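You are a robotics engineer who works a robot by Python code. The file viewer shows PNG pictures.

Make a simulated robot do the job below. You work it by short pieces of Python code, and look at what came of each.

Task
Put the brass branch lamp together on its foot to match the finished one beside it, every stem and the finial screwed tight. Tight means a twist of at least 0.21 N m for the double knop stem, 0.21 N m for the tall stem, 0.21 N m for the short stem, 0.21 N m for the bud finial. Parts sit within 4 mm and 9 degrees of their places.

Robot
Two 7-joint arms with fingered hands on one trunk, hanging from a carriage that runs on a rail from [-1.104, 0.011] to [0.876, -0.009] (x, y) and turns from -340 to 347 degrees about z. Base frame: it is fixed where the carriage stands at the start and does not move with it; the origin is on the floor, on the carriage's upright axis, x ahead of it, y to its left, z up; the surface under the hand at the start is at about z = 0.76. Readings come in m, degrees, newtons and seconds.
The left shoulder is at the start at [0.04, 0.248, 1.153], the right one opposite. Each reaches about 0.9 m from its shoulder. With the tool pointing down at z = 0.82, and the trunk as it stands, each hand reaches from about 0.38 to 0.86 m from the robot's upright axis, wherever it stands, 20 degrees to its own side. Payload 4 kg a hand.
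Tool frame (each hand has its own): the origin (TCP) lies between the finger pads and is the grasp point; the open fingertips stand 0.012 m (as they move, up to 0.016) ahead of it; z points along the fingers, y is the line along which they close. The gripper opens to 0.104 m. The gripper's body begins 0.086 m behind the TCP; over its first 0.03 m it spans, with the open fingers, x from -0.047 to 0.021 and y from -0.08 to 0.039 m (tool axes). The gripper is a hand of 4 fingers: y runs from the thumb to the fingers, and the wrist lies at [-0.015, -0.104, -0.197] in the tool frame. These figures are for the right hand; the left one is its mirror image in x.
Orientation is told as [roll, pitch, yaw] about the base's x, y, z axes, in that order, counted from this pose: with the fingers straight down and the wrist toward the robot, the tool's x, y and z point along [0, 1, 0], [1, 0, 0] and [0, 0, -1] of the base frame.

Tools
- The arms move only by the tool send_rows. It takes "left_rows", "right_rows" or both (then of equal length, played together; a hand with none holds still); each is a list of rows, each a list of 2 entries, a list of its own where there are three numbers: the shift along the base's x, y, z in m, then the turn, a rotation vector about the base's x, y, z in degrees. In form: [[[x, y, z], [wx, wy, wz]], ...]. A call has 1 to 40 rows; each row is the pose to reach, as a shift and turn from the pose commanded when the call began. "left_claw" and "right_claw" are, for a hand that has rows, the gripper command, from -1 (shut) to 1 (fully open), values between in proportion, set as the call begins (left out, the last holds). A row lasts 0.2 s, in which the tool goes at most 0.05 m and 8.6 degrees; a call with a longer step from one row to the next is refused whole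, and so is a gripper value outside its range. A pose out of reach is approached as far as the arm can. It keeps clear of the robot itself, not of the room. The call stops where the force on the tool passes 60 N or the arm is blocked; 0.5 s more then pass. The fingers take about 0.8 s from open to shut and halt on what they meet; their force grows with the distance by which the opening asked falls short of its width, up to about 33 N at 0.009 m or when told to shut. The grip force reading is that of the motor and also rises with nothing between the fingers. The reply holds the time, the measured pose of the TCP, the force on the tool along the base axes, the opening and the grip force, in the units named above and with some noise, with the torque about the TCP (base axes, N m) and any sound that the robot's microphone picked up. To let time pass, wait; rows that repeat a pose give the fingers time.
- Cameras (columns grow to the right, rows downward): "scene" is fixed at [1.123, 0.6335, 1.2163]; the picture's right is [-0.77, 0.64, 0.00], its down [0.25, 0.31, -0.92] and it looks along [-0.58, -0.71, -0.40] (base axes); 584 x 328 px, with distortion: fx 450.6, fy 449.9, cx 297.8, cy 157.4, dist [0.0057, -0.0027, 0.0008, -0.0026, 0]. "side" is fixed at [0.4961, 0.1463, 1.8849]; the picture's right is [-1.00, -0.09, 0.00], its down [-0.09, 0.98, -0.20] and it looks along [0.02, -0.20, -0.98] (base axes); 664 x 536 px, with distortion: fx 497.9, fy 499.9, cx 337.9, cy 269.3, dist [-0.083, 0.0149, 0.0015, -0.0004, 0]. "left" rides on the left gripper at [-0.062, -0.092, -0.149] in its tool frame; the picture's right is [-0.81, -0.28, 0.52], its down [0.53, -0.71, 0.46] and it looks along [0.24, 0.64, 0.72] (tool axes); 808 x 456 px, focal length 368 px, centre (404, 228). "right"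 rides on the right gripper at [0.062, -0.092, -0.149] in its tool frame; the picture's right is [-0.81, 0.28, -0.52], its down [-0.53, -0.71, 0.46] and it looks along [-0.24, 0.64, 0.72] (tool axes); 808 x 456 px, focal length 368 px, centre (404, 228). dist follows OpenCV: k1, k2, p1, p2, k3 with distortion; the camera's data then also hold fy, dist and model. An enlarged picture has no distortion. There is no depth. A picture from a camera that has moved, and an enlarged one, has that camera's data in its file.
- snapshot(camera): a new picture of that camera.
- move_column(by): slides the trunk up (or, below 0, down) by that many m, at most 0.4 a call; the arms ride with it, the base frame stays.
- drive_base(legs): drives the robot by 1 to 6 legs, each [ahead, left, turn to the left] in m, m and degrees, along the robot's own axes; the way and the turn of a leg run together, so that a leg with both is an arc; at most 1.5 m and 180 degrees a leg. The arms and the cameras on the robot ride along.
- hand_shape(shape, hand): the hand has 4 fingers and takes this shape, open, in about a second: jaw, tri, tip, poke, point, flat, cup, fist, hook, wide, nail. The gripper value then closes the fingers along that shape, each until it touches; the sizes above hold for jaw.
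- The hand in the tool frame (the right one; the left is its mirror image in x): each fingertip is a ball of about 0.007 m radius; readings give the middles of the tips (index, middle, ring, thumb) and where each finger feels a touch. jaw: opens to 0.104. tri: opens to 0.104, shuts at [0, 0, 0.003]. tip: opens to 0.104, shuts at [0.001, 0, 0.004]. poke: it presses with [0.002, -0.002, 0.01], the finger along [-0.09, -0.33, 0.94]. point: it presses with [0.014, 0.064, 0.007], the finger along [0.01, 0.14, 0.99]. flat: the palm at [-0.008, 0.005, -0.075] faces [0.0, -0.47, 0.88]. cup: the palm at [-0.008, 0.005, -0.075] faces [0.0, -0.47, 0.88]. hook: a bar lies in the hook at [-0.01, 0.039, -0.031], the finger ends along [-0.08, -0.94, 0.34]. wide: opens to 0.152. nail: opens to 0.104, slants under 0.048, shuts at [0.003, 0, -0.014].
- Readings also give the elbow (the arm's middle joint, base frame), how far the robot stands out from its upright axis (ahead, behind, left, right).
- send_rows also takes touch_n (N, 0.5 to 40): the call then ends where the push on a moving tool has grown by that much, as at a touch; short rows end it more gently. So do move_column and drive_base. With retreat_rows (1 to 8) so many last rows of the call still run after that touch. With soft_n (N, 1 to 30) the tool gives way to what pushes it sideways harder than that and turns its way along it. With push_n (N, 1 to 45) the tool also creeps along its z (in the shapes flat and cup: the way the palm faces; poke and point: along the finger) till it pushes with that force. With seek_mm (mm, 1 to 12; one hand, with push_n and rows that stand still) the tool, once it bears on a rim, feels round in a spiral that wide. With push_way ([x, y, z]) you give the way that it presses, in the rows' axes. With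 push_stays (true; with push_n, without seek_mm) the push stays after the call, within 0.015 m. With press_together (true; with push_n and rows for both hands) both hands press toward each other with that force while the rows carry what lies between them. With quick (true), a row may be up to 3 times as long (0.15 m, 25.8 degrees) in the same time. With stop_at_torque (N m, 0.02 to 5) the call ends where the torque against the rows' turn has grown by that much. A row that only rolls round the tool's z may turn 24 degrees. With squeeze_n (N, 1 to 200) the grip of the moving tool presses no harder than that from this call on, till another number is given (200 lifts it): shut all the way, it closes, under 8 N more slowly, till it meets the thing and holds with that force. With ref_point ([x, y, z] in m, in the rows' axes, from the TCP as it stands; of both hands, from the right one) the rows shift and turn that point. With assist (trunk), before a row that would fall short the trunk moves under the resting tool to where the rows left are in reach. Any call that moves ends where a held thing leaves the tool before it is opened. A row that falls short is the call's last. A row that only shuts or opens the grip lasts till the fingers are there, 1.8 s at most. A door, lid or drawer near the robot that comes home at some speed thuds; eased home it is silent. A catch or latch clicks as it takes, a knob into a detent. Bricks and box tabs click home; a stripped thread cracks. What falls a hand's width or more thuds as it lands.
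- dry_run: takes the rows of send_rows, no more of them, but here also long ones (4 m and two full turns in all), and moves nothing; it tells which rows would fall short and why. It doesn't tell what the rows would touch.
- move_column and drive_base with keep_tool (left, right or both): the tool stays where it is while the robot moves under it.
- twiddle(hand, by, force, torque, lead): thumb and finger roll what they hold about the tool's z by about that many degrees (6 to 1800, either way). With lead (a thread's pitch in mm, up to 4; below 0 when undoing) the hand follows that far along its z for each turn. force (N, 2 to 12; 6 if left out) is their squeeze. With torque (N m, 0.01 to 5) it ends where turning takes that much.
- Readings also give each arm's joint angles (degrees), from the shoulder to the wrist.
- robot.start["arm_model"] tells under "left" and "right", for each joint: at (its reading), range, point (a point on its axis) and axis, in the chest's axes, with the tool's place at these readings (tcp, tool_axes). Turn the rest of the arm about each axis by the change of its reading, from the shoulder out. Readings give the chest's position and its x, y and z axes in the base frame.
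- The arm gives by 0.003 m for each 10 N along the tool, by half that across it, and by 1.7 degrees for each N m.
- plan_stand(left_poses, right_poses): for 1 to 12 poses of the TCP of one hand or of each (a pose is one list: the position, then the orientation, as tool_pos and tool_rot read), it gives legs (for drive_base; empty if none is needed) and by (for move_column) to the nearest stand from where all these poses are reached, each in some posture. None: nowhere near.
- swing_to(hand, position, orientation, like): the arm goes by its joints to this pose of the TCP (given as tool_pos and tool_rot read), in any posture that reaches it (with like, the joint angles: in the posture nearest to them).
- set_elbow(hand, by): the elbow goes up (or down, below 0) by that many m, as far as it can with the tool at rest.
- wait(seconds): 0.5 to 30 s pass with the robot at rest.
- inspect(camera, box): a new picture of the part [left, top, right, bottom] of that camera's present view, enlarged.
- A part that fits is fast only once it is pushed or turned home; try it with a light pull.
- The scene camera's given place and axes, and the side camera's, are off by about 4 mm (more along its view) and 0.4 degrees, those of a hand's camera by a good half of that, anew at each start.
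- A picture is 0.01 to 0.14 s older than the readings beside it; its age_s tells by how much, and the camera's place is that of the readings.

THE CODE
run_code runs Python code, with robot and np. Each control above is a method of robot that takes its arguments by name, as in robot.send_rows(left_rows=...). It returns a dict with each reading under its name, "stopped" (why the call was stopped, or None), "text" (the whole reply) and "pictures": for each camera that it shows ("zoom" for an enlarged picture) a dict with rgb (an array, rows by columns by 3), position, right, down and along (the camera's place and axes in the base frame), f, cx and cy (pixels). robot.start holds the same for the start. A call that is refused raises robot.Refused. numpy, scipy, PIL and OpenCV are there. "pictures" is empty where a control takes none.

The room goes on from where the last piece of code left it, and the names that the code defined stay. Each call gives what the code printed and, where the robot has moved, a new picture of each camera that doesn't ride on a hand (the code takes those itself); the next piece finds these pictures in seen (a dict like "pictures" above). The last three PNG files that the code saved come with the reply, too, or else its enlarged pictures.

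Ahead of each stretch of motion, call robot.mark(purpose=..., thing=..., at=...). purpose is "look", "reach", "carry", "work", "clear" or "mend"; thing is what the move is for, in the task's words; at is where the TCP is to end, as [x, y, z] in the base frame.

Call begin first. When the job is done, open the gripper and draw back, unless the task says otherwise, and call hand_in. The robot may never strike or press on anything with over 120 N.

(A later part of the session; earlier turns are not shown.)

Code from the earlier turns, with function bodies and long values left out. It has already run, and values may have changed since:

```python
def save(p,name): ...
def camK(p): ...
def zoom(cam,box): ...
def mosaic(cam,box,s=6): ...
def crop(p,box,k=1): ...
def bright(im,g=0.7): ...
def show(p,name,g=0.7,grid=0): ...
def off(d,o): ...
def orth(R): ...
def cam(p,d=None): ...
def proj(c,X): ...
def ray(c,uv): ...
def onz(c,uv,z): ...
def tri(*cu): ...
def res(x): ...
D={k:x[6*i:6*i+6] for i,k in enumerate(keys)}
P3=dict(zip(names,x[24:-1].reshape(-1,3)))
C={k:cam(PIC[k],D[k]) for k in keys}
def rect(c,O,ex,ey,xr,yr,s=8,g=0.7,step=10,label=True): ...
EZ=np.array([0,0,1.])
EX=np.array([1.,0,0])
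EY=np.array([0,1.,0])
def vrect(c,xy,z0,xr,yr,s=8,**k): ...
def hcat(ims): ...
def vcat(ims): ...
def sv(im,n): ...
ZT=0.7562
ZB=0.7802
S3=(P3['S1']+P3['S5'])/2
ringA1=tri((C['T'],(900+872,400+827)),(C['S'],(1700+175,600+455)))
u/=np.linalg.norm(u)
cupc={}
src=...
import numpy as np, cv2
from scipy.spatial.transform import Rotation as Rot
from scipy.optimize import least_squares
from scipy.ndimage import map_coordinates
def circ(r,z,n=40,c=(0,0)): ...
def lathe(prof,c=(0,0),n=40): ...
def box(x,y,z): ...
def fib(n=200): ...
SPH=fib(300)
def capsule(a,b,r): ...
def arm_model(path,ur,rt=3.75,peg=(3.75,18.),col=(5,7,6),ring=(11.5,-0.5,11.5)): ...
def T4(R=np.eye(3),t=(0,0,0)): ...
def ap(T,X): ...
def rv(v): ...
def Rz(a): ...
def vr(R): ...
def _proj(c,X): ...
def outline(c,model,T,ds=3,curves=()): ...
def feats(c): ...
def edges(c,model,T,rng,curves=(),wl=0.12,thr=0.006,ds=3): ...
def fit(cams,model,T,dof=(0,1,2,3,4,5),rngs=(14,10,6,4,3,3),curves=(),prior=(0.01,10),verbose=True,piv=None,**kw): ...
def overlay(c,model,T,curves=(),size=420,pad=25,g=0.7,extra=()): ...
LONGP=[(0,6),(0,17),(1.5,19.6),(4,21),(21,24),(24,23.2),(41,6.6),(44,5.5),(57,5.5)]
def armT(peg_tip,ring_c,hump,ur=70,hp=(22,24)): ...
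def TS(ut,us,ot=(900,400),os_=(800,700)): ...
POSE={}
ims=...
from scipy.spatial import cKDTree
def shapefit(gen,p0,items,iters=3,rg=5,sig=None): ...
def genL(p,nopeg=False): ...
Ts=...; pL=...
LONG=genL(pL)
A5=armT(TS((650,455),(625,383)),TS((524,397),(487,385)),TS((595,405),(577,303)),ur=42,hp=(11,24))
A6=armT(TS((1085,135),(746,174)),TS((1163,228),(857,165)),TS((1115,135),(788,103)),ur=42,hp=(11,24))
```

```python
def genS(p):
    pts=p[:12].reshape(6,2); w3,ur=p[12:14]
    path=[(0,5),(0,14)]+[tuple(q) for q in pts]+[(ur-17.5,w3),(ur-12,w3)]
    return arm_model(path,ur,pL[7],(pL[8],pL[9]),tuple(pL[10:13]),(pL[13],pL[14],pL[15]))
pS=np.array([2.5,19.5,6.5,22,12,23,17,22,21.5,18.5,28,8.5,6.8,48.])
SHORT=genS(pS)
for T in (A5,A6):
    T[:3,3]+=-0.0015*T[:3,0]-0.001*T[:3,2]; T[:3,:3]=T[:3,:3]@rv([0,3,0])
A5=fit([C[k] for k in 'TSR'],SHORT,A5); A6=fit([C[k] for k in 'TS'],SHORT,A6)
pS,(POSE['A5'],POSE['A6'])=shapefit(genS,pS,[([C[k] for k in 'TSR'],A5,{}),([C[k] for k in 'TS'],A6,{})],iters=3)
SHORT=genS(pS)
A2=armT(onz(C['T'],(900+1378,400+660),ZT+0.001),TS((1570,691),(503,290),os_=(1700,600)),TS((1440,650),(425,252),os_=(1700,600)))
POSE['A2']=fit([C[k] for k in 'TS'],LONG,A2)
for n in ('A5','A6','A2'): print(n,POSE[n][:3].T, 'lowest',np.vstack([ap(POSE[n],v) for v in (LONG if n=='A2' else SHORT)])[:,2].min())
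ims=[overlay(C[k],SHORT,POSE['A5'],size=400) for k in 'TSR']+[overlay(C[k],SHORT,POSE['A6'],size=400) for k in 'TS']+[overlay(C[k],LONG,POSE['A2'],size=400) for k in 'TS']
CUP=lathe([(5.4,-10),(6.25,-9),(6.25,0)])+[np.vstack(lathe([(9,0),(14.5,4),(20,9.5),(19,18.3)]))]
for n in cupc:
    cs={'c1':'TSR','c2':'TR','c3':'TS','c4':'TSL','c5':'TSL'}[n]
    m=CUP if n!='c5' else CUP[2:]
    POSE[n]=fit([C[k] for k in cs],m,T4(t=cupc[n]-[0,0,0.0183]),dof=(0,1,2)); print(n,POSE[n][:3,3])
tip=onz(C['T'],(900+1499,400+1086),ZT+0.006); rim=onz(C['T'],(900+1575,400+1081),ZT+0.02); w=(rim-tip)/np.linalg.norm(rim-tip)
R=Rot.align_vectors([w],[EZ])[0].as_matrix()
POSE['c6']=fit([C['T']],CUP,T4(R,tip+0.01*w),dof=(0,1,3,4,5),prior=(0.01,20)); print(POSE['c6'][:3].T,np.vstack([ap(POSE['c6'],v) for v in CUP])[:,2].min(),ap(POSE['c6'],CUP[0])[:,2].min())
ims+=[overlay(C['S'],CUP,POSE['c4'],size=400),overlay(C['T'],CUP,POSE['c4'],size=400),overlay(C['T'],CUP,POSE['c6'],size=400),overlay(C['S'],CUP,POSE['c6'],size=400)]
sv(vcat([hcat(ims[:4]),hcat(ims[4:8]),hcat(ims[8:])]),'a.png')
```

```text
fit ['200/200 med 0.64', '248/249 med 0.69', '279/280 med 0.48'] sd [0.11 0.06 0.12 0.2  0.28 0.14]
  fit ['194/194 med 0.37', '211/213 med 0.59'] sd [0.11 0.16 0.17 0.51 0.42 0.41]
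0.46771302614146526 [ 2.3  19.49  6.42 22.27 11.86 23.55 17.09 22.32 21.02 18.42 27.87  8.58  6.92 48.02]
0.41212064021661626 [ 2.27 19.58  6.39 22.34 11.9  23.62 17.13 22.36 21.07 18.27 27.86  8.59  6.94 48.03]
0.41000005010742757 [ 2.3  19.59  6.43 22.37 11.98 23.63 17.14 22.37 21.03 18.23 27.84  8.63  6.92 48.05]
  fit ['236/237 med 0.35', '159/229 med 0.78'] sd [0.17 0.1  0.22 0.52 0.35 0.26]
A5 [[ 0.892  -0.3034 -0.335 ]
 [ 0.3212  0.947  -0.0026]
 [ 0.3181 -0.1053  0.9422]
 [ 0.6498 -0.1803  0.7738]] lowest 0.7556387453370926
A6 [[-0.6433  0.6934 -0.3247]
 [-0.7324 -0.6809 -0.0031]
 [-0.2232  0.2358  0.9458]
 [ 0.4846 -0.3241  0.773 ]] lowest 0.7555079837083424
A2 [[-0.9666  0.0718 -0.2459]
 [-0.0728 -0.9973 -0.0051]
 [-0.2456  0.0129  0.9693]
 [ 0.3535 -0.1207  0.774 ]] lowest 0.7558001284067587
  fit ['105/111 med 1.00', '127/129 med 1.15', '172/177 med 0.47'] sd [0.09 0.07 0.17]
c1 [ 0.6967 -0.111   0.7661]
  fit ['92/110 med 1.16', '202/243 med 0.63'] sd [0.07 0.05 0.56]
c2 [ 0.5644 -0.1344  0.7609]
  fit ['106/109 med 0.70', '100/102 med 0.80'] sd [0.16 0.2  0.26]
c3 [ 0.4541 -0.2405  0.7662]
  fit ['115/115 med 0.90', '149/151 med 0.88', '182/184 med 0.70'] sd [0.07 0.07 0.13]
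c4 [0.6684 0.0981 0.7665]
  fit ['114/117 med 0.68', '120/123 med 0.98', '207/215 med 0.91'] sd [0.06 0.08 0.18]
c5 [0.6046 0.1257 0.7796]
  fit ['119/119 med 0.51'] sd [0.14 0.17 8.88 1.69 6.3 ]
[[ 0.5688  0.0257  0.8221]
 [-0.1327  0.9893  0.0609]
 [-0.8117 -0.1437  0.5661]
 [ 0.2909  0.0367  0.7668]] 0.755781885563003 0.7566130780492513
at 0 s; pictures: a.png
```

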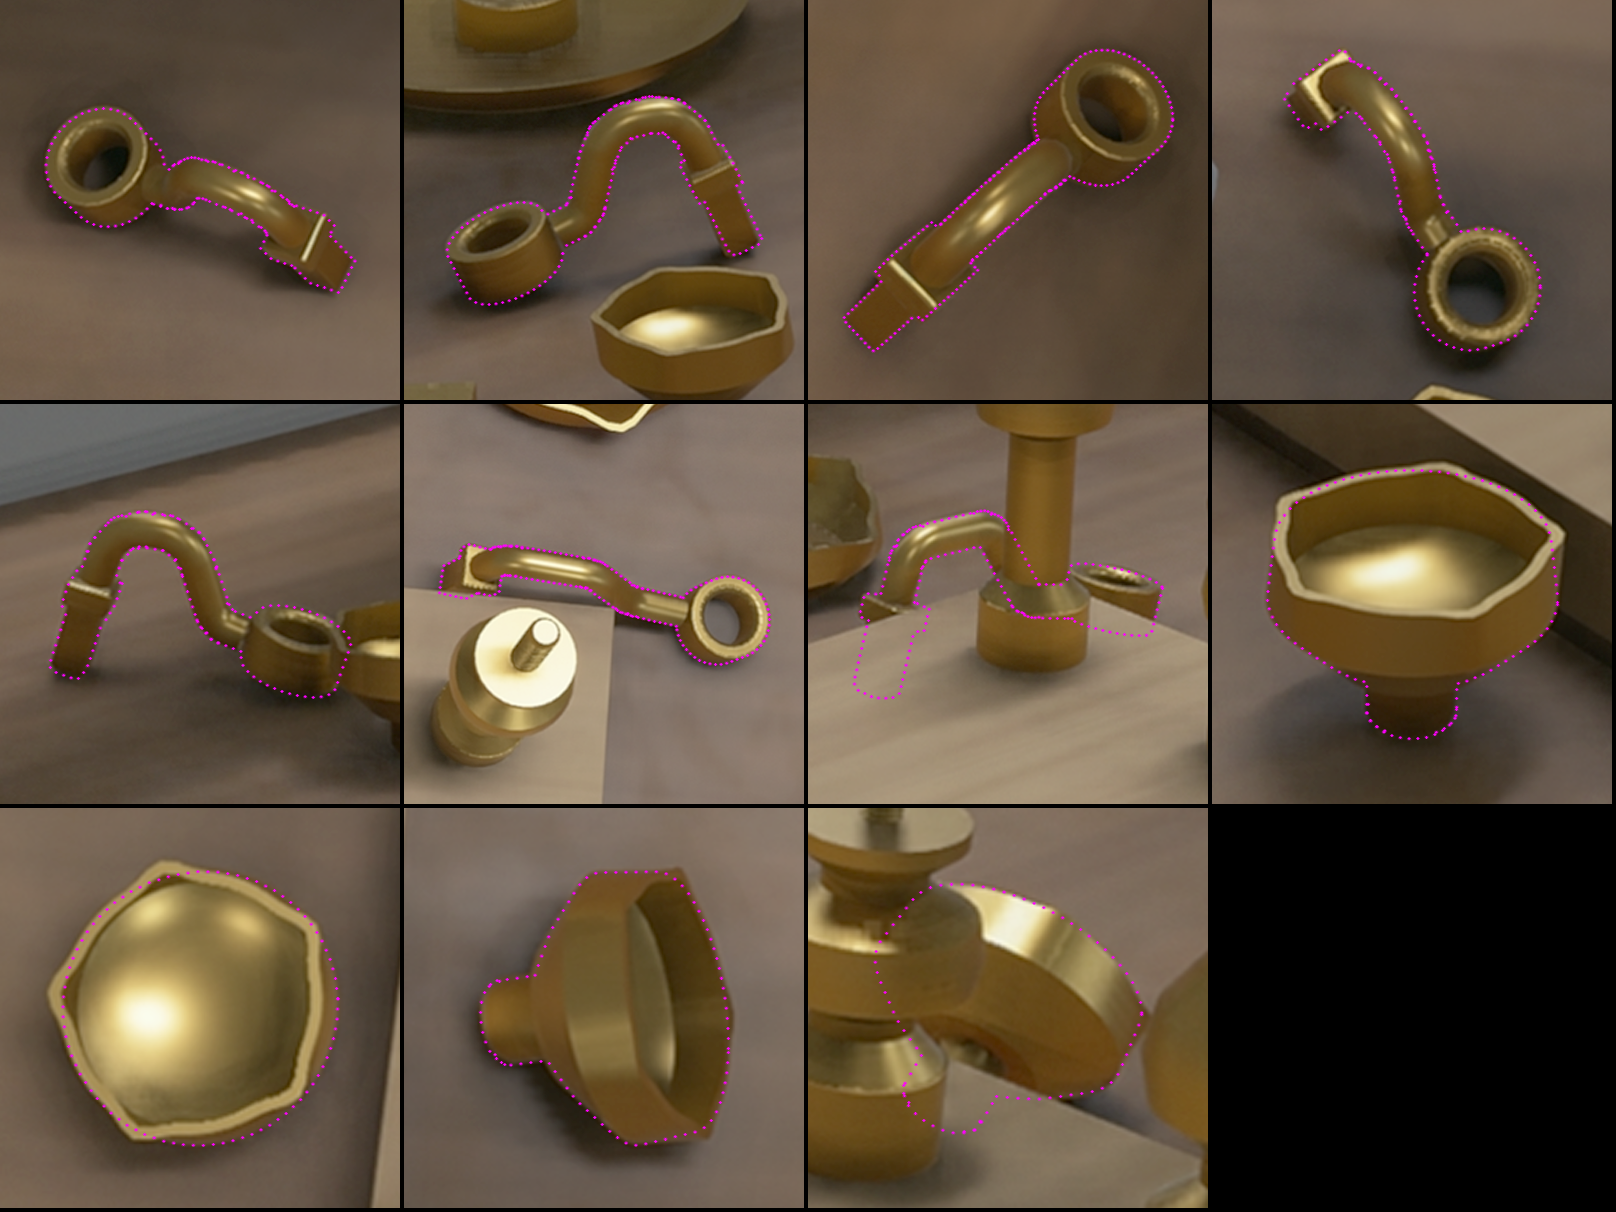

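```python
POSE['c2']=fit([C[k] for k in 'TSR'],CUP,T4(t=[0.5636,-0.1350,0.7662]),dof=(0,1)); print(POSE['c2'][:3,3])
def knop(z): return [(7.5,z-9.5),(14.6,z-5),(15.7,z),(14.6,z+5),(7.5,z+9.5)]
def stem(H,ks,rs,ls):
    m=lathe([(12.5,0),(12.5,14),(7.5,19),(7.5,H-6),(12.5,H-2.5),(12.5,H)])
    for k in ks: m.append(np.vstack(lathe(knop(k))))
    m+=lathe([(rs,H),(rs,H+ls-1),(rs-0.8,H+ls)])
    return m
DK=stem(75,(36,56),4.8,30); TALL=stem(85,(61,),3.8,30.5); SHS=stem(50,(30,),2.8,24.5)
FIN=lathe([(12.5,0),(12.5,13),(6,19),(6,24.5),(14,31),(15.3,37),(14,44.5),(4.8,56),(0.2,73)])
DISH=[np.vstack(lathe([(20,0),(45,2.5),(58,8.5),(58,10)],n=60))]+lathe([(15,2),(15,14)])
TDISH=[np.vstack(lathe([(33,0),(42.5,8),(41,17)],n=60))]
FOOT=[np.vstack(lathe([(75,0),(75,3.5)],n=80))]+lathe([(5.9,41),(5.9,63)])
SQH=[box((-28.7,28.7),(-28.7,28.7),(0,20))]; NH=[box((-28.8,28.8),(-13.8,13.8),(0,20))]
def sq(c,h,z): return np.array([[c[0]-h,c[1]-h,z],[c[0]+h,c[1]-h,z],[c[0]+h,c[1]+h,z],[c[0]-h,c[1]+h,z]])/1000
SQC=[circ(5.7,20)/1000]+[sq(c,4.5,20) for c in ((20,0),(-20,0),(0,20),(0,-20))]
NHC=[circ(4.7,20)/1000]+[sq(c,4.5,20) for c in ((20,0),(-20,0))]
for n,m,xy in (('tall',TALL,P3['Tall']),('dk',DK,[0.352,-0.0076]),('short',SHS,P3['Short']),('fin',FIN,P3['Fin'])):
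    POSE[n]=fit([C['T'],C['S']],m,T4(t=[xy[0],xy[1],ZB]),dof=(0,1,2),rngs=(6,4,3,3)); print(n,POSE[n][:3,3])
d0=onz(C['S'],(800+494,700+229),ZT+0.014); print(d0)
POSE['dish']=fit([C['T'],C['S'],C['R']],DISH,T4(t=[d0[0],d0[1],ZT]),dof=(0,1)); print(POSE['dish'][:3,3])
POSE['tdish']=T4(t=[P3['TD'][0],P3['TD'][1],ZT])
POSE['foot']=fit([C[k] for k in 'TSLR'],FOOT,T4(t=[P3['Stud'][0],P3['Stud'][1],ZT]),dof=(0,1)); print(POSE['foot'][:3,3])
a=P3['Hd']-P3['Hc']; POSE['sq']=fit([C[k] for k in 'TSLR'],SQH,T4(Rz(np.degrees(np.arctan2(a[1],a[0]))),P3['H']-[0,0,0.02]),dof=(0,1,2,5),curves=SQC,rngs=(6,4,3)); print(POSE['sq'][:3,3],vr(POSE['sq'][:3,:3]))
a=P3['Na']-P3['Nb']; POSE['nh']=fit([C[k] for k in 'TSR'],NH,T4(Rz(np.degrees(np.arctan2(a[1],a[0]))),P3['N']-[0,0,0.02]),dof=(0,1,2,5),curves=NHC,rngs=(6,4,3)); print(POSE['nh'][:3,3],vr(POSE['nh'][:3,:3]))
RX=P3['RFin'][:2]
a=tri((C['T'],(668,513)),(C['S'],(483,878)))
for nm,z,uvs in (('sq',0.906,[(504,551),(668,513),(642,365)]),('nh',1.011,[(348,376),(530,334)])):
    q=[onz(C['T'],uv,z) for uv in uvs]; e=q[0]-q[1]; print(nm,q,np.degrees(np.arctan2(e[1],e[0])))
ims=[overlay(C['S'],DISH,POSE['dish'],size=400),overlay(C['T'],DISH,POSE['dish'],size=400),overlay(C['S'],DK,POSE['dk'],size=400),overlay(C['T'],DK,POSE['dk'],size=400),
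 overlay(C['T'],SQH,POSE['sq'],SQC,size=400),overlay(C['L'],SQH,POSE['sq'],SQC,size=400),overlay(C['T'],NH,POSE['nh'],NHC,size=400),overlay(C['S'],FOOT,POSE['foot'],size=400)]
sv(vcat([hcat(ims[:4]),hcat(ims[4:8])]),'a.png')
ZS=zoom('scene',[200,0,584,216]); ZTT=zoom('side',[332,0,664,268])
sv(hcat([bright(cv2.resize(ZS['rgb'],None,fx=1.6,fy=1.6),0.6),bright(ZTT['rgb'])]),'b.png')
```

```text
fit ['100/110 med 1.52', '64/117 med 0.83', '172/246 med 1.01'] sd [0.07 0.06]
[ 0.564  -0.1343  0.7662]
  fit ['121/134 med 0.35', '264/267 med 0.87'] sd [0.13 0.14 0.2 ]
tall [ 0.3515 -0.0782  0.7804]
  fit ['83/123 med 0.40', '227/277 med 0.56'] sd [0.18 0.15 0.19]
dk [ 0.3522 -0.0077  0.7802]
  fit ['116/116 med 0.62', '221/222 med 0.59'] sd [0.12 0.12 0.15]
short [0.3527 0.0625 0.7804]
  fit ['190/190 med 0.55', '212/227 med 0.64'] sd [0.09 0.09 0.17]
fin [0.3535 0.1279 0.779 ]
[ 0.6237 -0.3165  0.7702]
  fit ['168/297 med 0.67', '205/214 med 1.50', '267/347 med 0.86'] sd [0.12 0.07]
[ 0.6239 -0.3166  0.7562]
  fit ['418/418 med 0.84', '395/530 med 1.01', '425/426 med 0.83', '467/505 med 0.98'] sd [0.05 0.05]
[0.8887 0.0652 0.7562]
  fit ['359/362 med 1.00', '344/346 med 0.70', '586/597 med 0.50', '472/476 med 0.65'] sd [0.05 0.05 0.06 0.09]
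[ 0.7798 -0.1188  0.7562] [  0.       0.     -34.5143]
  fit ['242/243 med 0.92', '237/239 med 0.52', '287/289 med 0.64'] sd [0.08 0.07 0.09 0.18]
[ 0.7869 -0.2143  0.7562] [  0.      0.    -11.797]
sq [array([ 1.0003, -0.2125,  0.906 ]), array([ 0.9458, -0.2316,  0.906 ]), array([ 0.9642, -0.2856,  0.906 ])] 19.27206736692378
nh [array([ 1.0055, -0.2274,  1.011 ]), array([ 0.951 , -0.2466,  1.011 ])] 19.410981615878814
at 0 s; pictures: a.png, b.png
```

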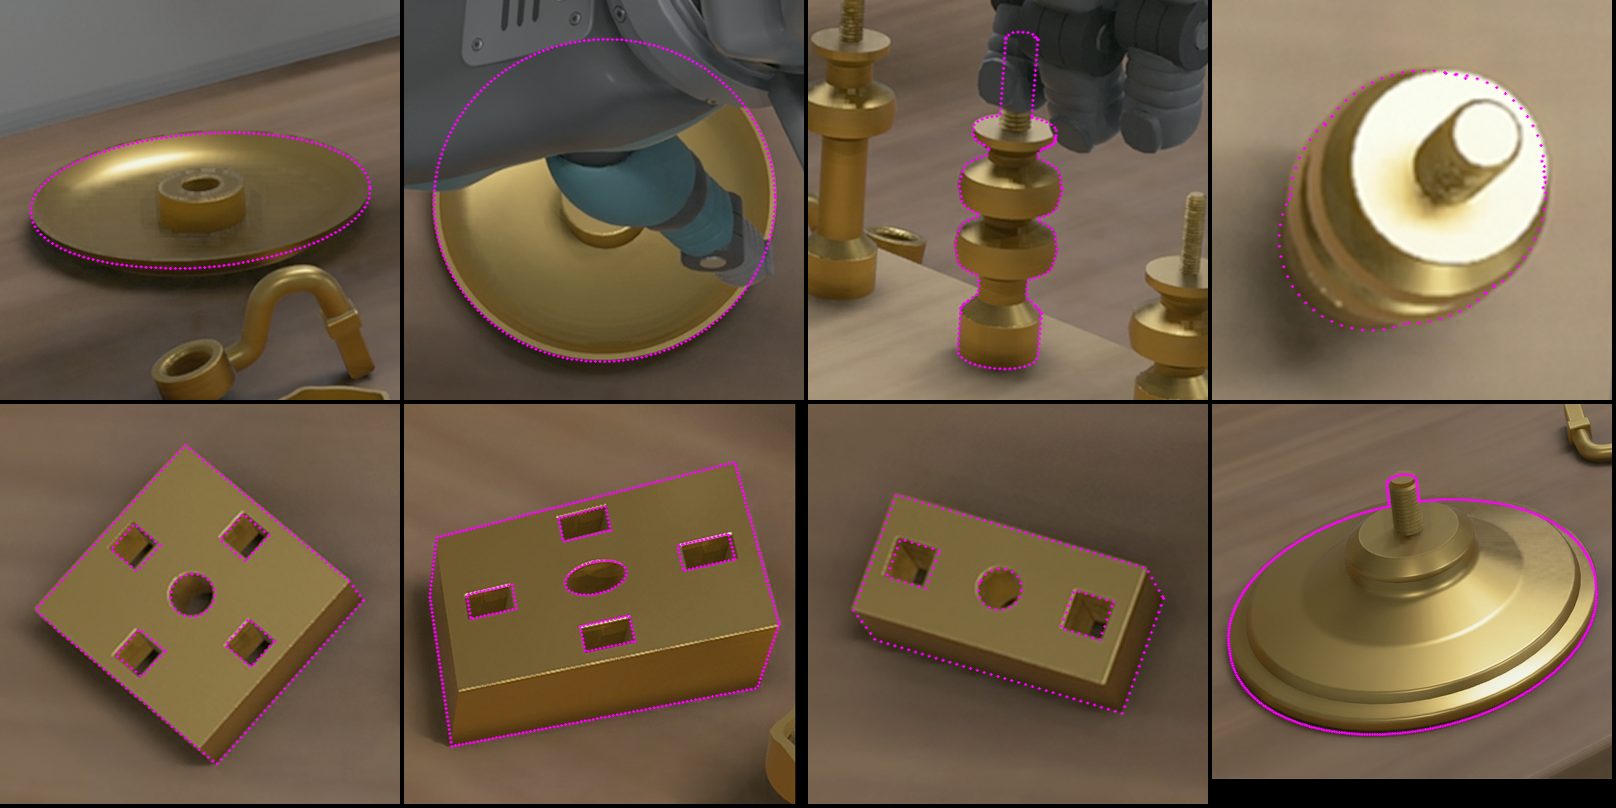

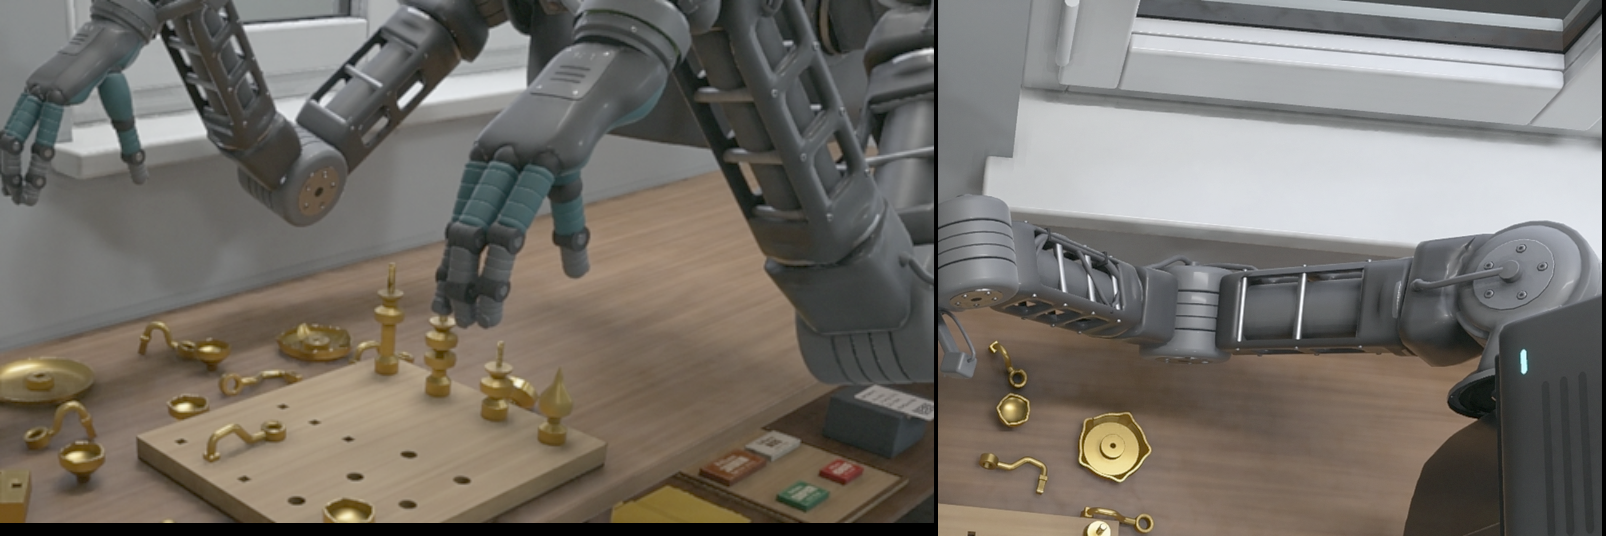

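```python
cS=cam(ZS,D['S']);cT=cam(ZTT,D['T'])
print('sill corner',tri((cS,(82/1.6,152/1.6)),(cT,(984-938,195))),'wall notch',tri((cS,(70/1.6,140/1.6)),(cT,(1013-938,156))))
print('table back edge',onz(C['T'],(1100,210),ZT),'front',onz(C['T'],(900+600,400+1400),ZT),'end',onz(C['T'],(205,1670),ZT))
d=ray(cS,(612/1.6,137/1.6)); 
for y in (0.1,0,-0.1): print('trunk low',cS['pos']+d*(y-cS['pos'][1])/d[1])
print('trunk front',onz(cT,(1405-938,520),1.2))
AM=robot.start['arm_model']
kin=r'''
R0=np.array([[0,1,0],[1,0,0],[0,0,-1.]]).T
def Rtool(rpy): return Rot.from_euler('xyz',rpy,degrees=True).as_matrix()@R0
def rpy_of(R): return Rot.from_matrix(R@R0.T).as_euler('xyz',degrees=True)
def _rod(a,t):
    K=np.array([[0,-a[2],a[1]],[a[2],0,-a[0]],[-a[1],a[0],0]]); return np.eye(3)+np.sin(t)*K+(1-np.cos(t))*K@K
def fk(h,q):
    m=AM[h]; R=np.eye(3);t=np.zeros(3);P=[];A=[]
    for i in range(7):
        a=np.array(m['axis'][i]);a/=np.linalg.norm(a);p=np.array(m['point'][i])
        P.append(R@p+t);A.append(R@a)
        Ri=_rod(a,np.radians(q[i]-m['at'][i])); t=R@(p-Ri@p)+t; R=R@Ri
    return T4(R@orth(np.array(m['tool_axes']).T),R@np.array(m['tcp'])+t),np.array(P),np.array(A)
def ik(h,T,q0,qn=None,it=60,wn=0.15):
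    """T in chest axes"""
    rg=np.array(AM[h]['range']); q=np.array(q0,float); qn=np.array(AM[h]['at']) if qn is None else np.array(qn)
    for k in range(it):
        F,P,A=fk(h,q); e=np.r_[T[:3,3]-F[:3,3],0.3*Rot.from_matrix(T[:3,:3]@F[:3,:3].T).as_rotvec()]
        J=np.vstack([np.cross(A,F[:3,3]-P).T,0.3*A.T])
        n=np.linalg.norm(e); es=e*min(1,0.08/max(n,1e-9))
        W=np.ones(7)
        for _ in range(3):
            Jw=J*W; Ji=Jw.T@np.linalg.inv(Jw@Jw.T+1e-4*np.eye(6))
            z=np.radians(qn-q)*wn*W*(k<it-10)
            dq=W*(Ji@es+z-Ji@(Jw@z)); qq=q+np.degrees(dq); bad=(qq<rg[:,0]+3)|(qq>rg[:,1]-3)
            if not (bad&(W>0)).any(): break
            W[bad]=0
        q=np.clip(qq,rg[:,0]+3,rg[:,1]-3)
    F,P,A=fk(h,q); e=np.r_[T[:3,3]-F[:3,3],0.3*Rot.from_matrix(T[:3,:3]@F[:3,:3].T).as_rotvec()]
    return q,np.linalg.norm(e),P
'''
exec(kin)
def chk(h,pos,R,bx=0,hd=0,cz=1.1535,q0=None):
    Cc=T4(Rz(hd),[bx,-0.01*bx,cz]); q,e,P=ik(h,np.linalg.inv(Cc)@T4(R,pos),AM[h]['at'] if q0 is None else q0)
    P=ap(Cc,P); return q,e,P
for h,pos,yaw,bx in (('left',[0.352,-0.008,0.84],-40,0),('left',[0.352,-0.008,0.84],-60,0),('left',[0.352,-0.008,0.84],-30,-0.1),('left',[0.888,0.065,0.87],-20,0.25),('right',[0.888,0.065,0.82],25,0.25),('right',[0.624,-0.316,0.77],0,0),('right',[0.624,-0.316,0.77],-15,0),('left',[0.888,0.065,1.11],-20,0.25)):
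    q,e,P=chk(h,pos,Rtool([0,0,yaw]),bx); print(h,pos,yaw,bx,np.round(q),round(e,4),'elbow',P[3],'wrist',P[5])
print(robot.plan_stand(left_poses=[[0.352,-0.008,0.84,0,0,-40],[0.888,0.065,0.87,0,0,-20]]))
```

```text
sill corner [ 0.508  -0.4057  0.9773] wall notch [ 0.4853 -0.4583  0.9781]
table back edge [ 0.86   -0.4363  0.7562] front [0.6237 0.1825 0.7562] end [1.1095 0.1795 0.7562]
trunk low [0.2762 0.1    1.0372]
trunk low [0.1177 0.     1.004 ]
trunk low [-0.0409 -0.1     0.9707]
trunk front [ 0.1717 -0.0348  1.2   ]
left [0.352, -0.008, 0.84] -40 0 [ 12.  17. -46. 134.  14. -92.  17.] 0.0 elbow [0.1258 0.3247 0.8485] wrist [0.2816 0.0706 1.0373]
left [0.352, -0.008, 0.84] -60 0 [ 13.  19. -41. 131.  30. -89.  -3.] 0.0 elbow [0.135  0.333  0.8535] wrist [0.3128 0.0899 1.0373]
left [0.352, -0.008, 0.84] -30 -0.1 [ 20.  10. -40. 119.  12. -90.  17.] 0.0 elbow [0.0704 0.2865 0.8571] wrist [0.2691 0.0572 1.0373]
left [0.888, 0.065, 0.87] -20 0.25 [ 38.   5. -25.  88.  16. -84.   8.] 0.0 elbow [0.5118 0.2601 0.9151] wrist [0.795  0.1148 1.0673]
right [0.888, 0.065, 0.82] 25 0.25 [ 41.  -9. -32.  71.   9. -73.  10.] 0.0 elbow [ 0.5166 -0.184   0.929 ] wrist [0.7997 0.0073 1.0172]
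right [0.624, -0.316, 0.77] 0 0 [ 21.  19.  -5.  90.  17. -73.   5.] 0.0 elbow [ 0.179  -0.35    0.8768] wrist [ 0.5196 -0.331   0.9672]
right [0.624, -0.316, 0.77] -15 0 [ 21.  17.  -7.  91.   5. -76.  22.] 0.0 elbow [ 0.1808 -0.3378  0.8735] wrist [ 0.5193 -0.3034  0.9672]
left [0.888, 0.065, 1.11] -20 0.25 [  65.   -0.  -20.   84.   22. -107.    9.] 0.0 elbow [0.5957 0.2331 1.0413] wrist [0.795  0.1148 1.3073]
{'stopped': None, 'text': 'legs: [[0.2889, -0.0028, 0.0]]\nby: 0.1', 'legs': [[0.2889, -0.0028, 0.0]], 'by': 0.1, 'pictures': {}}
at 0 s; pictures: scene, side
```

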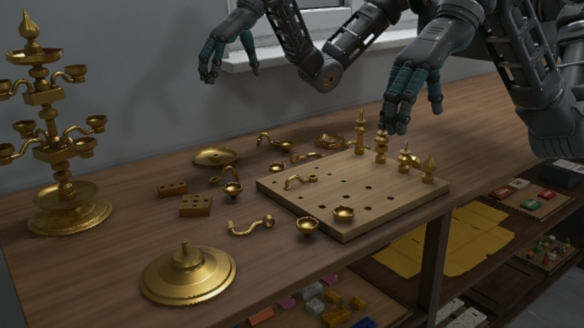

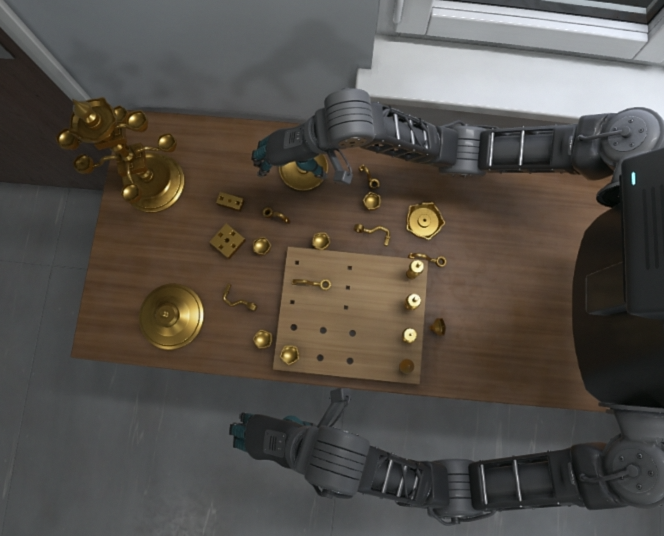

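```python
mot=r'''
from scipy.spatial.transform import Slerp
from scipy.interpolate import PchipInterpolator
ST={'r':robot.start}; LOG=[]
def upd(r,tag=''):
    ST['r']={**ST['r'],**{k:v for k,v in r.items() if k!='pictures'}}; LOG.append((tag,{k:v for k,v in r.items() if k!='pictures'})); return r
def meas(h):
    r=ST['r']; return T4(Rtool(r[h+'_tool_rot']),r[h+'_tool_pos'])
def brief(r,hs=('left','right'),tips=False):
    print('t=%.1f stopped=%s'%(r.get('clock',-1),r['stopped']),{k:v for k,v in r.items() if not(k.startswith('left_') or k.startswith('right_')) and k not in('text','pictures','clock','stopped','chest axes','stands out','trunk travel left (down, up)')})
    for h in hs:
        print(' ',h,' '.join('%s=%s'%(k[len(h)+1:],v) for k,v in r.items() if k.startswith(h+'_') and (tips or 'fingertips' not in k)))
def path(T0,wps,v=0.04,w=7.0,n=None,corner=0.03,ease=True):
    """poses along rounded polyline through the waypoints, eased at both ends"""
    Ts=[T0]+list(wps); P=np.array([T[:3,3] for T in Ts]); Rs=Rot.from_matrix([T[:3,:3] for T in Ts])
    L=np.array([max(np.linalg.norm(P[i+1]-P[i])/v,np.degrees((Rs[i+1]*Rs[i].inv()).magnitude())/w,1e-3) for i in range(len(P)-1)])
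    S=np.r_[0,np.cumsum(L)]; sl=Slerp(S,Rs)
    def lin(s): return np.array([np.interp(s,S,P[:,k]) for k in range(3)])
    def pos(s):
        for i in range(1,len(P)-1):
            a=min(corner/max(np.linalg.norm(P[i]-P[i-1]),1e-6),0.5)*L[i-1]; b=min(corner/max(np.linalg.norm(P[i+1]-P[i]),1e-6),0.5)*L[i]
            if S[i]-a<s<S[i]+b:
                t=(s-S[i]+a)/(a+b); return (1-t)**2*lin(S[i]-a)+2*t*(1-t)*P[i]+t*t*lin(S[i]+b)
        return lin(s)
    if n is None: n=max(1,int(np.ceil(S[-1]*1.12+(2.2 if ease else 0))))
    sp=np.ones(n)
    if ease and n>=3:
        k=np.arange(n); sp=np.minimum(1,np.minimum((k+1)/2.4,(n-k)/2.8))
    ss=np.clip(np.cumsum(sp)/sp.sum()*S[-1],0,S[-1])
    return [T4(sl(s).as_matrix(),pos(s)) for s in ss]
def torows(T0,Ts):
    out=[];prev=np.zeros(3)
    for T in Ts:
        v=vr(T[:3,:3]@T0[:3,:3].T); n=np.linalg.norm(v)
        if n>90:
            v2=v-360*v/n
            if np.linalg.norm(v2-prev)<np.linalg.norm(v-prev): v=v2
        prev=v; out.append([[float(x) for x in T[:3,3]-T0[:3,3]],[float(x) for x in v]])
    return out
def Tp(pos,yaw=0,roll=0,pitch=0): return T4(Rtool([roll,pitch,yaw]),pos)
def sh(T,d): return T4(T[:3,:3],T[:3,3]+np.asarray(d,float))
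CMD={h:meas(h) for h in ('left','right')}
def plan(left=None,right=None,**pk):
    W={h:w for h,w in (('left',left),('right',right)) if w is not None}
    if 'n' not in pk: pk['n']=max(len(path(CMD[h],w,**pk)) for h,w in W.items())
    return {h:path(CMD[h],w,**pk) for h,w in W.items()}
def dry(left=None,right=None,**pk):
    PP=plan(left,right,**pk); r=robot.dry_run(**{h+'_rows':torows(CMD[h],p) for h,p in PP.items()}); print(r['text']); return r
def go(left=None,right=None,pk={},hold=0,quiet=False,tips=False,**kw):
    PP=plan(left,right,**pk)
    PP={h:p+[p[-1]]*hold for h,p in PP.items()}
    r=upd(robot.send_rows(**{h+'_rows':torows(CMD[h],p) for h,p in PP.items()},**kw),'go')
    for h,p in PP.items():
        M=meas(h); e=M[:3,3]-p[-1][:3,3]; ea=vr(M[:3,:3]@p[-1][:3,:3].T)
        if r['stopped'] or 'push_n' in kw or 'soft_n' in kw or np.linalg.norm(e)>0.004: CMD[h]=M
        else: CMD[h]=p[-1]
        if not quiet: print('  ',h,'rows',len(p),'err mm',np.round(e*1000,1),'deg',np.round(ea,1))
    if not quiet: brief(r,list(PP),tips)
    return r
def claw(w): return float(np.clip(2*w/0.104-1,-1,1))
def chest():
    r=ST['r']; return T4(np.array(r['chest axes']).T,r['chest position'])
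def simq(h,Ts,Cc=None,q0=None,every=3,wn=0.02):
    Cc=chest() if Cc is None else Cc; q=np.array(ST['r'][h+'_joint angles'] if q0 is None else q0)
    for i,T in enumerate(Ts):
        q,e,P=ik(h,np.linalg.inv(Cc)@T,q,it=25,wn=wn); P=ap(Cc,P)
        if every and (i%every==0 or i==len(Ts)-1): print('   ',i,np.round(q),'e %.3f'%e,'elb',np.round(P[3],3),'wr',np.round(P[5],3))
    return q
'''
exec(mot)
r=dry(left=[Tp([0.352,-0.008,0.95],-45),Tp([0.352,-0.008,0.84],-45)],right=[Tp([0.624,-0.3166,0.85],-15),Tp([0.624,-0.3166,0.77],-15)]); print(r)
for cz in (1.15,1.25):
  for bx in (0.27,0.35):
    for h in ('left','right'):
        out=[]
        for sg in (1,-1):
            q=AM[h]['at']
            for yaw in np.arange(0,200,5)*sg:
                q,e,P=chk(h,[0.888,0.065,0.87],Rtool([0,0,yaw]),bx,cz=cz,q0=q)
                if e>0.002: break
            out.append(int(yaw))
        print(cz,bx,h,out)
```

```text
every row is in reach
left fingertips at the last pose, as now bent (base frame): [[0.389, -0.054, 0.837], [0.401, -0.043, 0.836], [0.414, -0.032, 0.84], [0.31, 0.033, 0.838]]
right fingertips at the last pose, as now bent (base frame): [[0.683, -0.326, 0.766], [0.68, -0.342, 0.765], [0.675, -0.359, 0.769], [0.569, -0.301, 0.767]]
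{'stopped': None, 'text': 'every row is in reach\nleft fingertips at the last pose, as now bent (base frame): [[0.389, -0.054, 0.837], [0.401, -0.043, 0.836], [0.414, -0.032, 0.84], [0.31, 0.033, 0.838]]\nright fingertips at the last pose, as now bent (base frame): [[0.683, -0.326, 0.766], [0.68, -0.342, 0.765], [0.675, -0.359, 0.769], [0.569, -0.301, 0.767]]', 'every row is in reach': '', 'left fingertips at the last pose, as now bent (base frame)': [[0.389, -0.054, 0.837], [0.401, -0.043, 0.836], [0.414, -0.032, 0.84], [0.31, 0.033, 0.838]], 'right fingertips at the last pose, as now bent (base frame)': [[0.683, -0.326, 0.766], [0.68, -0.342, 0.765], [0.675, -0.359, 0.769], [0.569, -0.301, 0.767]], 'pictures': {}}
1.15 0.27 left [70, -140]
1.15 0.27 right [120, -70]
1.15 0.35 left [55, -195]
1.15 0.35 right [170, -40]
1.25 0.27 left [110, -125]
1.25 0.27 right [105, -60]
1.25 0.35 left [80, -195]
1.25 0.35 right [150, -65]
at 0 s; pictures: scene, side
```

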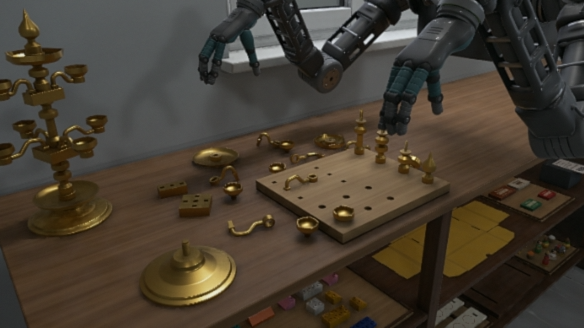

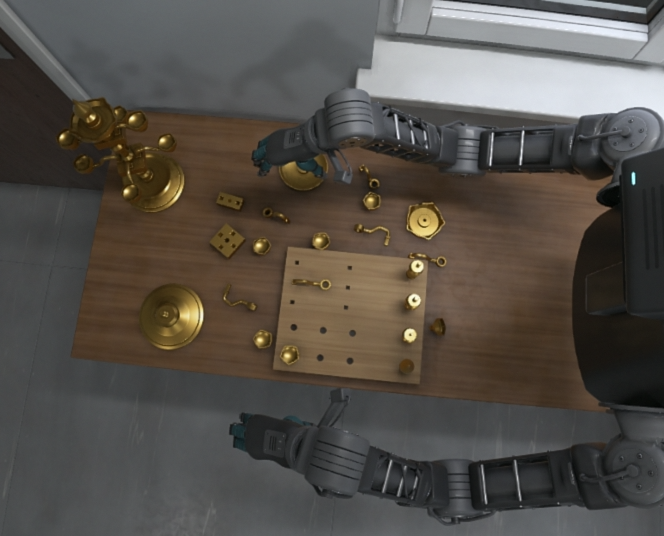

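```python
robot.mark(purpose='reach',thing='double knop stem and drip dish',at=[0.352,-0.008,0.84])
r=upd(robot.hand_shape(shape='tip',hand='left')); print(r['text'])
r=upd(robot.hand_shape(shape='tri',hand='right')); brief(r,tips=True)
HE={'left':[],'right':[]}
def snap(h):
    p=robot.snapshot(camera=h)['pictures'][h]; c=cam(p); Tc=T4(c['R'].T,c['pos']); X=np.linalg.inv(meas(h))@Tc; HE[h].append(X); return p,X
for h in ('left','right'):
    p,X=snap(h); print(h,p['position'],X[:3,3],vr(X[:3,:3]))
```

```text
clock: 0.9
left_tool_pos: [0.5916, 0.2472, 1.0113]
left_tool_rot: [0.1, 0.0, 0.0]
left_force: [0.1, 0.0, -0.1]
left_torque: [0.0, 0.0, 0.0]
left_width: 0.1035
left_finger_force: 0.0
left_shape: tip
left_fingertips: [[0.0005, 0.058, 0.0031], [0.0091, -0.0037, -0.041], [0.0243, -0.0068, -0.052], [-0.0006, -0.0588, 0.0012]]
left_joint angles: [41.9, 17.4, -9.9, 107.3, 19.0, -108.3, 15.0]
left_elbow: [0.2695, 0.3397, 0.9408]
right_tool_pos: [0.6158, -0.2101, 0.9953]
right_tool_rot: [0.0, 0.0, 0.0]
right_force: [0.2, 0.1, 1.0]
right_torque: [0.01, -0.02, -0.01]
right_width: 0.1037
right_finger_force: 0.0
right_shape: jaw
right_fingertips: [[0.0066, 0.059, 0.0026], [-0.011, 0.059, 0.0046], [-0.0279, 0.0584, -0.0002], [0.0004, -0.0594, 0.0021]]
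right_joint angles: [43.0, 11.8, -12.6, 101.7, 13.3, -104.7, 15.0]
right_elbow: [0.2784, -0.3089, 0.9382]
trunk travel left (down, up): [-0.275, 0.488]
robot x, y, heading: [0.0005, -0.0008, 0.3]
stands out: [0.693, 0.094, 0.408, 0.372]
chest position: [-0.0004, 0.0005, 1.1535]
chest axes: [[1.0, 0.0, 0.0], [0.0, 1.0, 0.0], [0.0, 0.0, 1.0]]
t=1.8 stopped=None {'robot x, y, heading': [0.0005, -0.0008, 0.3], 'chest position': [-0.0004, 0.0005, 1.1535]}
  left tool_pos=[0.5916, 0.2473, 1.0113] tool_rot=[0.1, 0.0, 0.0] force=[0.1, -0.7, -0.2] torque=[0.01, 0.02, 0.01] width=0.1041 finger_force=0.2 shape=tip fingertips=[[-0.0005, 0.0586, 0.0019], [0.0089, -0.0038, -0.0466], [0.0245, -0.0069, -0.0554], [0.0001, -0.06, 0.002]] joint angles=[41.9, 17.4, -9.9, 107.3, 19.0, -108.3, 15.0] elbow=[0.2695, 0.3397, 0.9408]
  right tool_pos=[0.6158, -0.2102, 0.9953] tool_rot=[0.0, 0.0, 0.0] force=[0.3, -0.5, 0.0] torque=[-0.01, 0.0, 0.01] width=0.1021 finger_force=0.0 shape=tri fingertips=[[0.0088, 0.0577, 0.0028], [-0.0087, 0.0592, 0.0037], [-0.025, -0.0071, -0.05], [0.0004, -0.0594, 0.0021]] joint angles=[43.0, 11.8, -12.6, 101.7, 13.3, -104.7, 15.0] elbow=[0.2784, -0.3089, 0.9382]
left [0.4993 0.1844 1.1599] [-0.0626 -0.0923 -0.1487] [ -33.2994  -48.2072 -142.5722]
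right [ 0.5257 -0.1489  1.1428] [ 0.0613 -0.0901 -0.1475] [-33.4658  48.2029 142.3777]
at 2 s; pictures: scene, side
```

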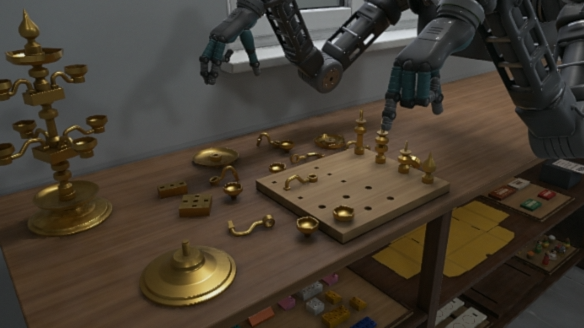

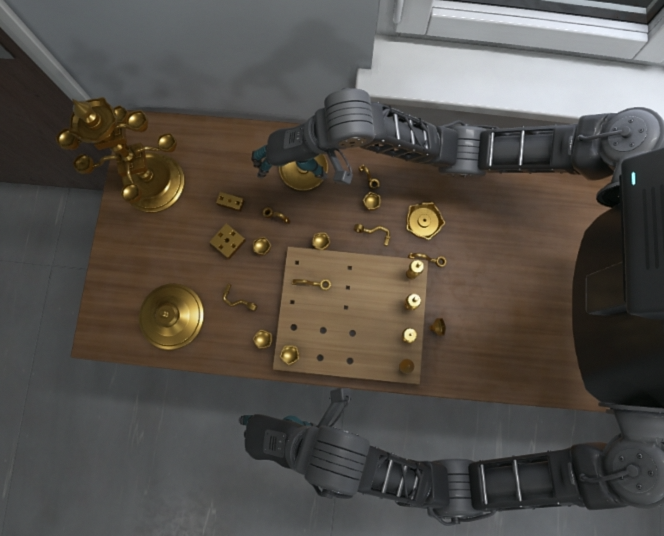

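```python
r=upd(robot.hand_shape(shape='tri',hand='left'))
L1=Tp([0.3522,-0.0077,0.925],-35); R1=Tp([0.6239,-0.3166,0.83],-15)
r=go(left=[Tp([0.39,0.03,0.975],-30),L1],right=[Tp([0.624,-0.305,0.89],-13),R1],left_claw=claw(0.052),right_claw=claw(0.046),tips=True)
print(r['stands out'])
pl,X=snap('left'); print(X[:3,3],vr(X[:3,:3])); pr,X=snap('right'); print(X[:3,3],vr(X[:3,:3]))
sv(vcat([bright(pl['rgb']),bright(pr['rgb'])]),'a.png')
```

```text
left rows 13 err mm [-1.5 -2.5 -0.8] deg [0.1 0.  0.2]
   right rows 13 err mm [ 2.  -0.3  0. ] deg [ 0.1  0.1 -0.2]
t=6.0 stopped=None {"left joints allow a turn about the tool's z of": [230.0, -20.0], "right joints allow a turn about the tool's z of": [130.0, -130.0], 'robot x, y, heading': [0.0005, -0.0008, 0.3], 'chest position': [-0.0002, 0.0007, 1.1532]}
  left tool_pos=[0.3507, -0.0102, 0.9242] tool_rot=[0.1, 0.1, -34.8] force=[0.2, -0.4, 0.4] torque=[0.0, 0.02, 0.01] width=0.0502 finger_force=0.0 shape=tri fingertips=[[-0.0083, 0.033, 0.0045], [0.0082, 0.0327, 0.004], [0.0245, -0.0069, -0.0554], [0.0004, -0.0339, 0.0034]] joint angles=[38.2, 22.8, -55.4, 138.0, 28.8, -102.0, 41.5] elbow=[0.247, 0.35, 0.9212]
  right tool_pos=[0.6259, -0.3169, 0.83] tool_rot=[0.1, 0.1, -15.2] force=[0.3, -0.2, -0.4] torque=[0.0, -0.01, -0.01] width=0.0466 finger_force=0.1 shape=tri fingertips=[[0.009, 0.0307, 0.0035], [-0.0074, 0.0302, 0.0045], [-0.0244, -0.0072, -0.0553], [0.0003, -0.0312, 0.0021]] joint angles=[25.3, 17.2, -6.1, 95.5, 6.9, -84.2, 20.8] elbow=[0.201, -0.3417, 0.8843]
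[0.689, 0.094, 0.429, 0.405]
[-0.0618 -0.0929 -0.149 ] [ -33.2879  -48.2865 -142.5562]
[ 0.0624 -0.0926 -0.148 ] [-33.3541  48.1673 142.5172]
at 6 s; pictures: scene, side, a.png
```

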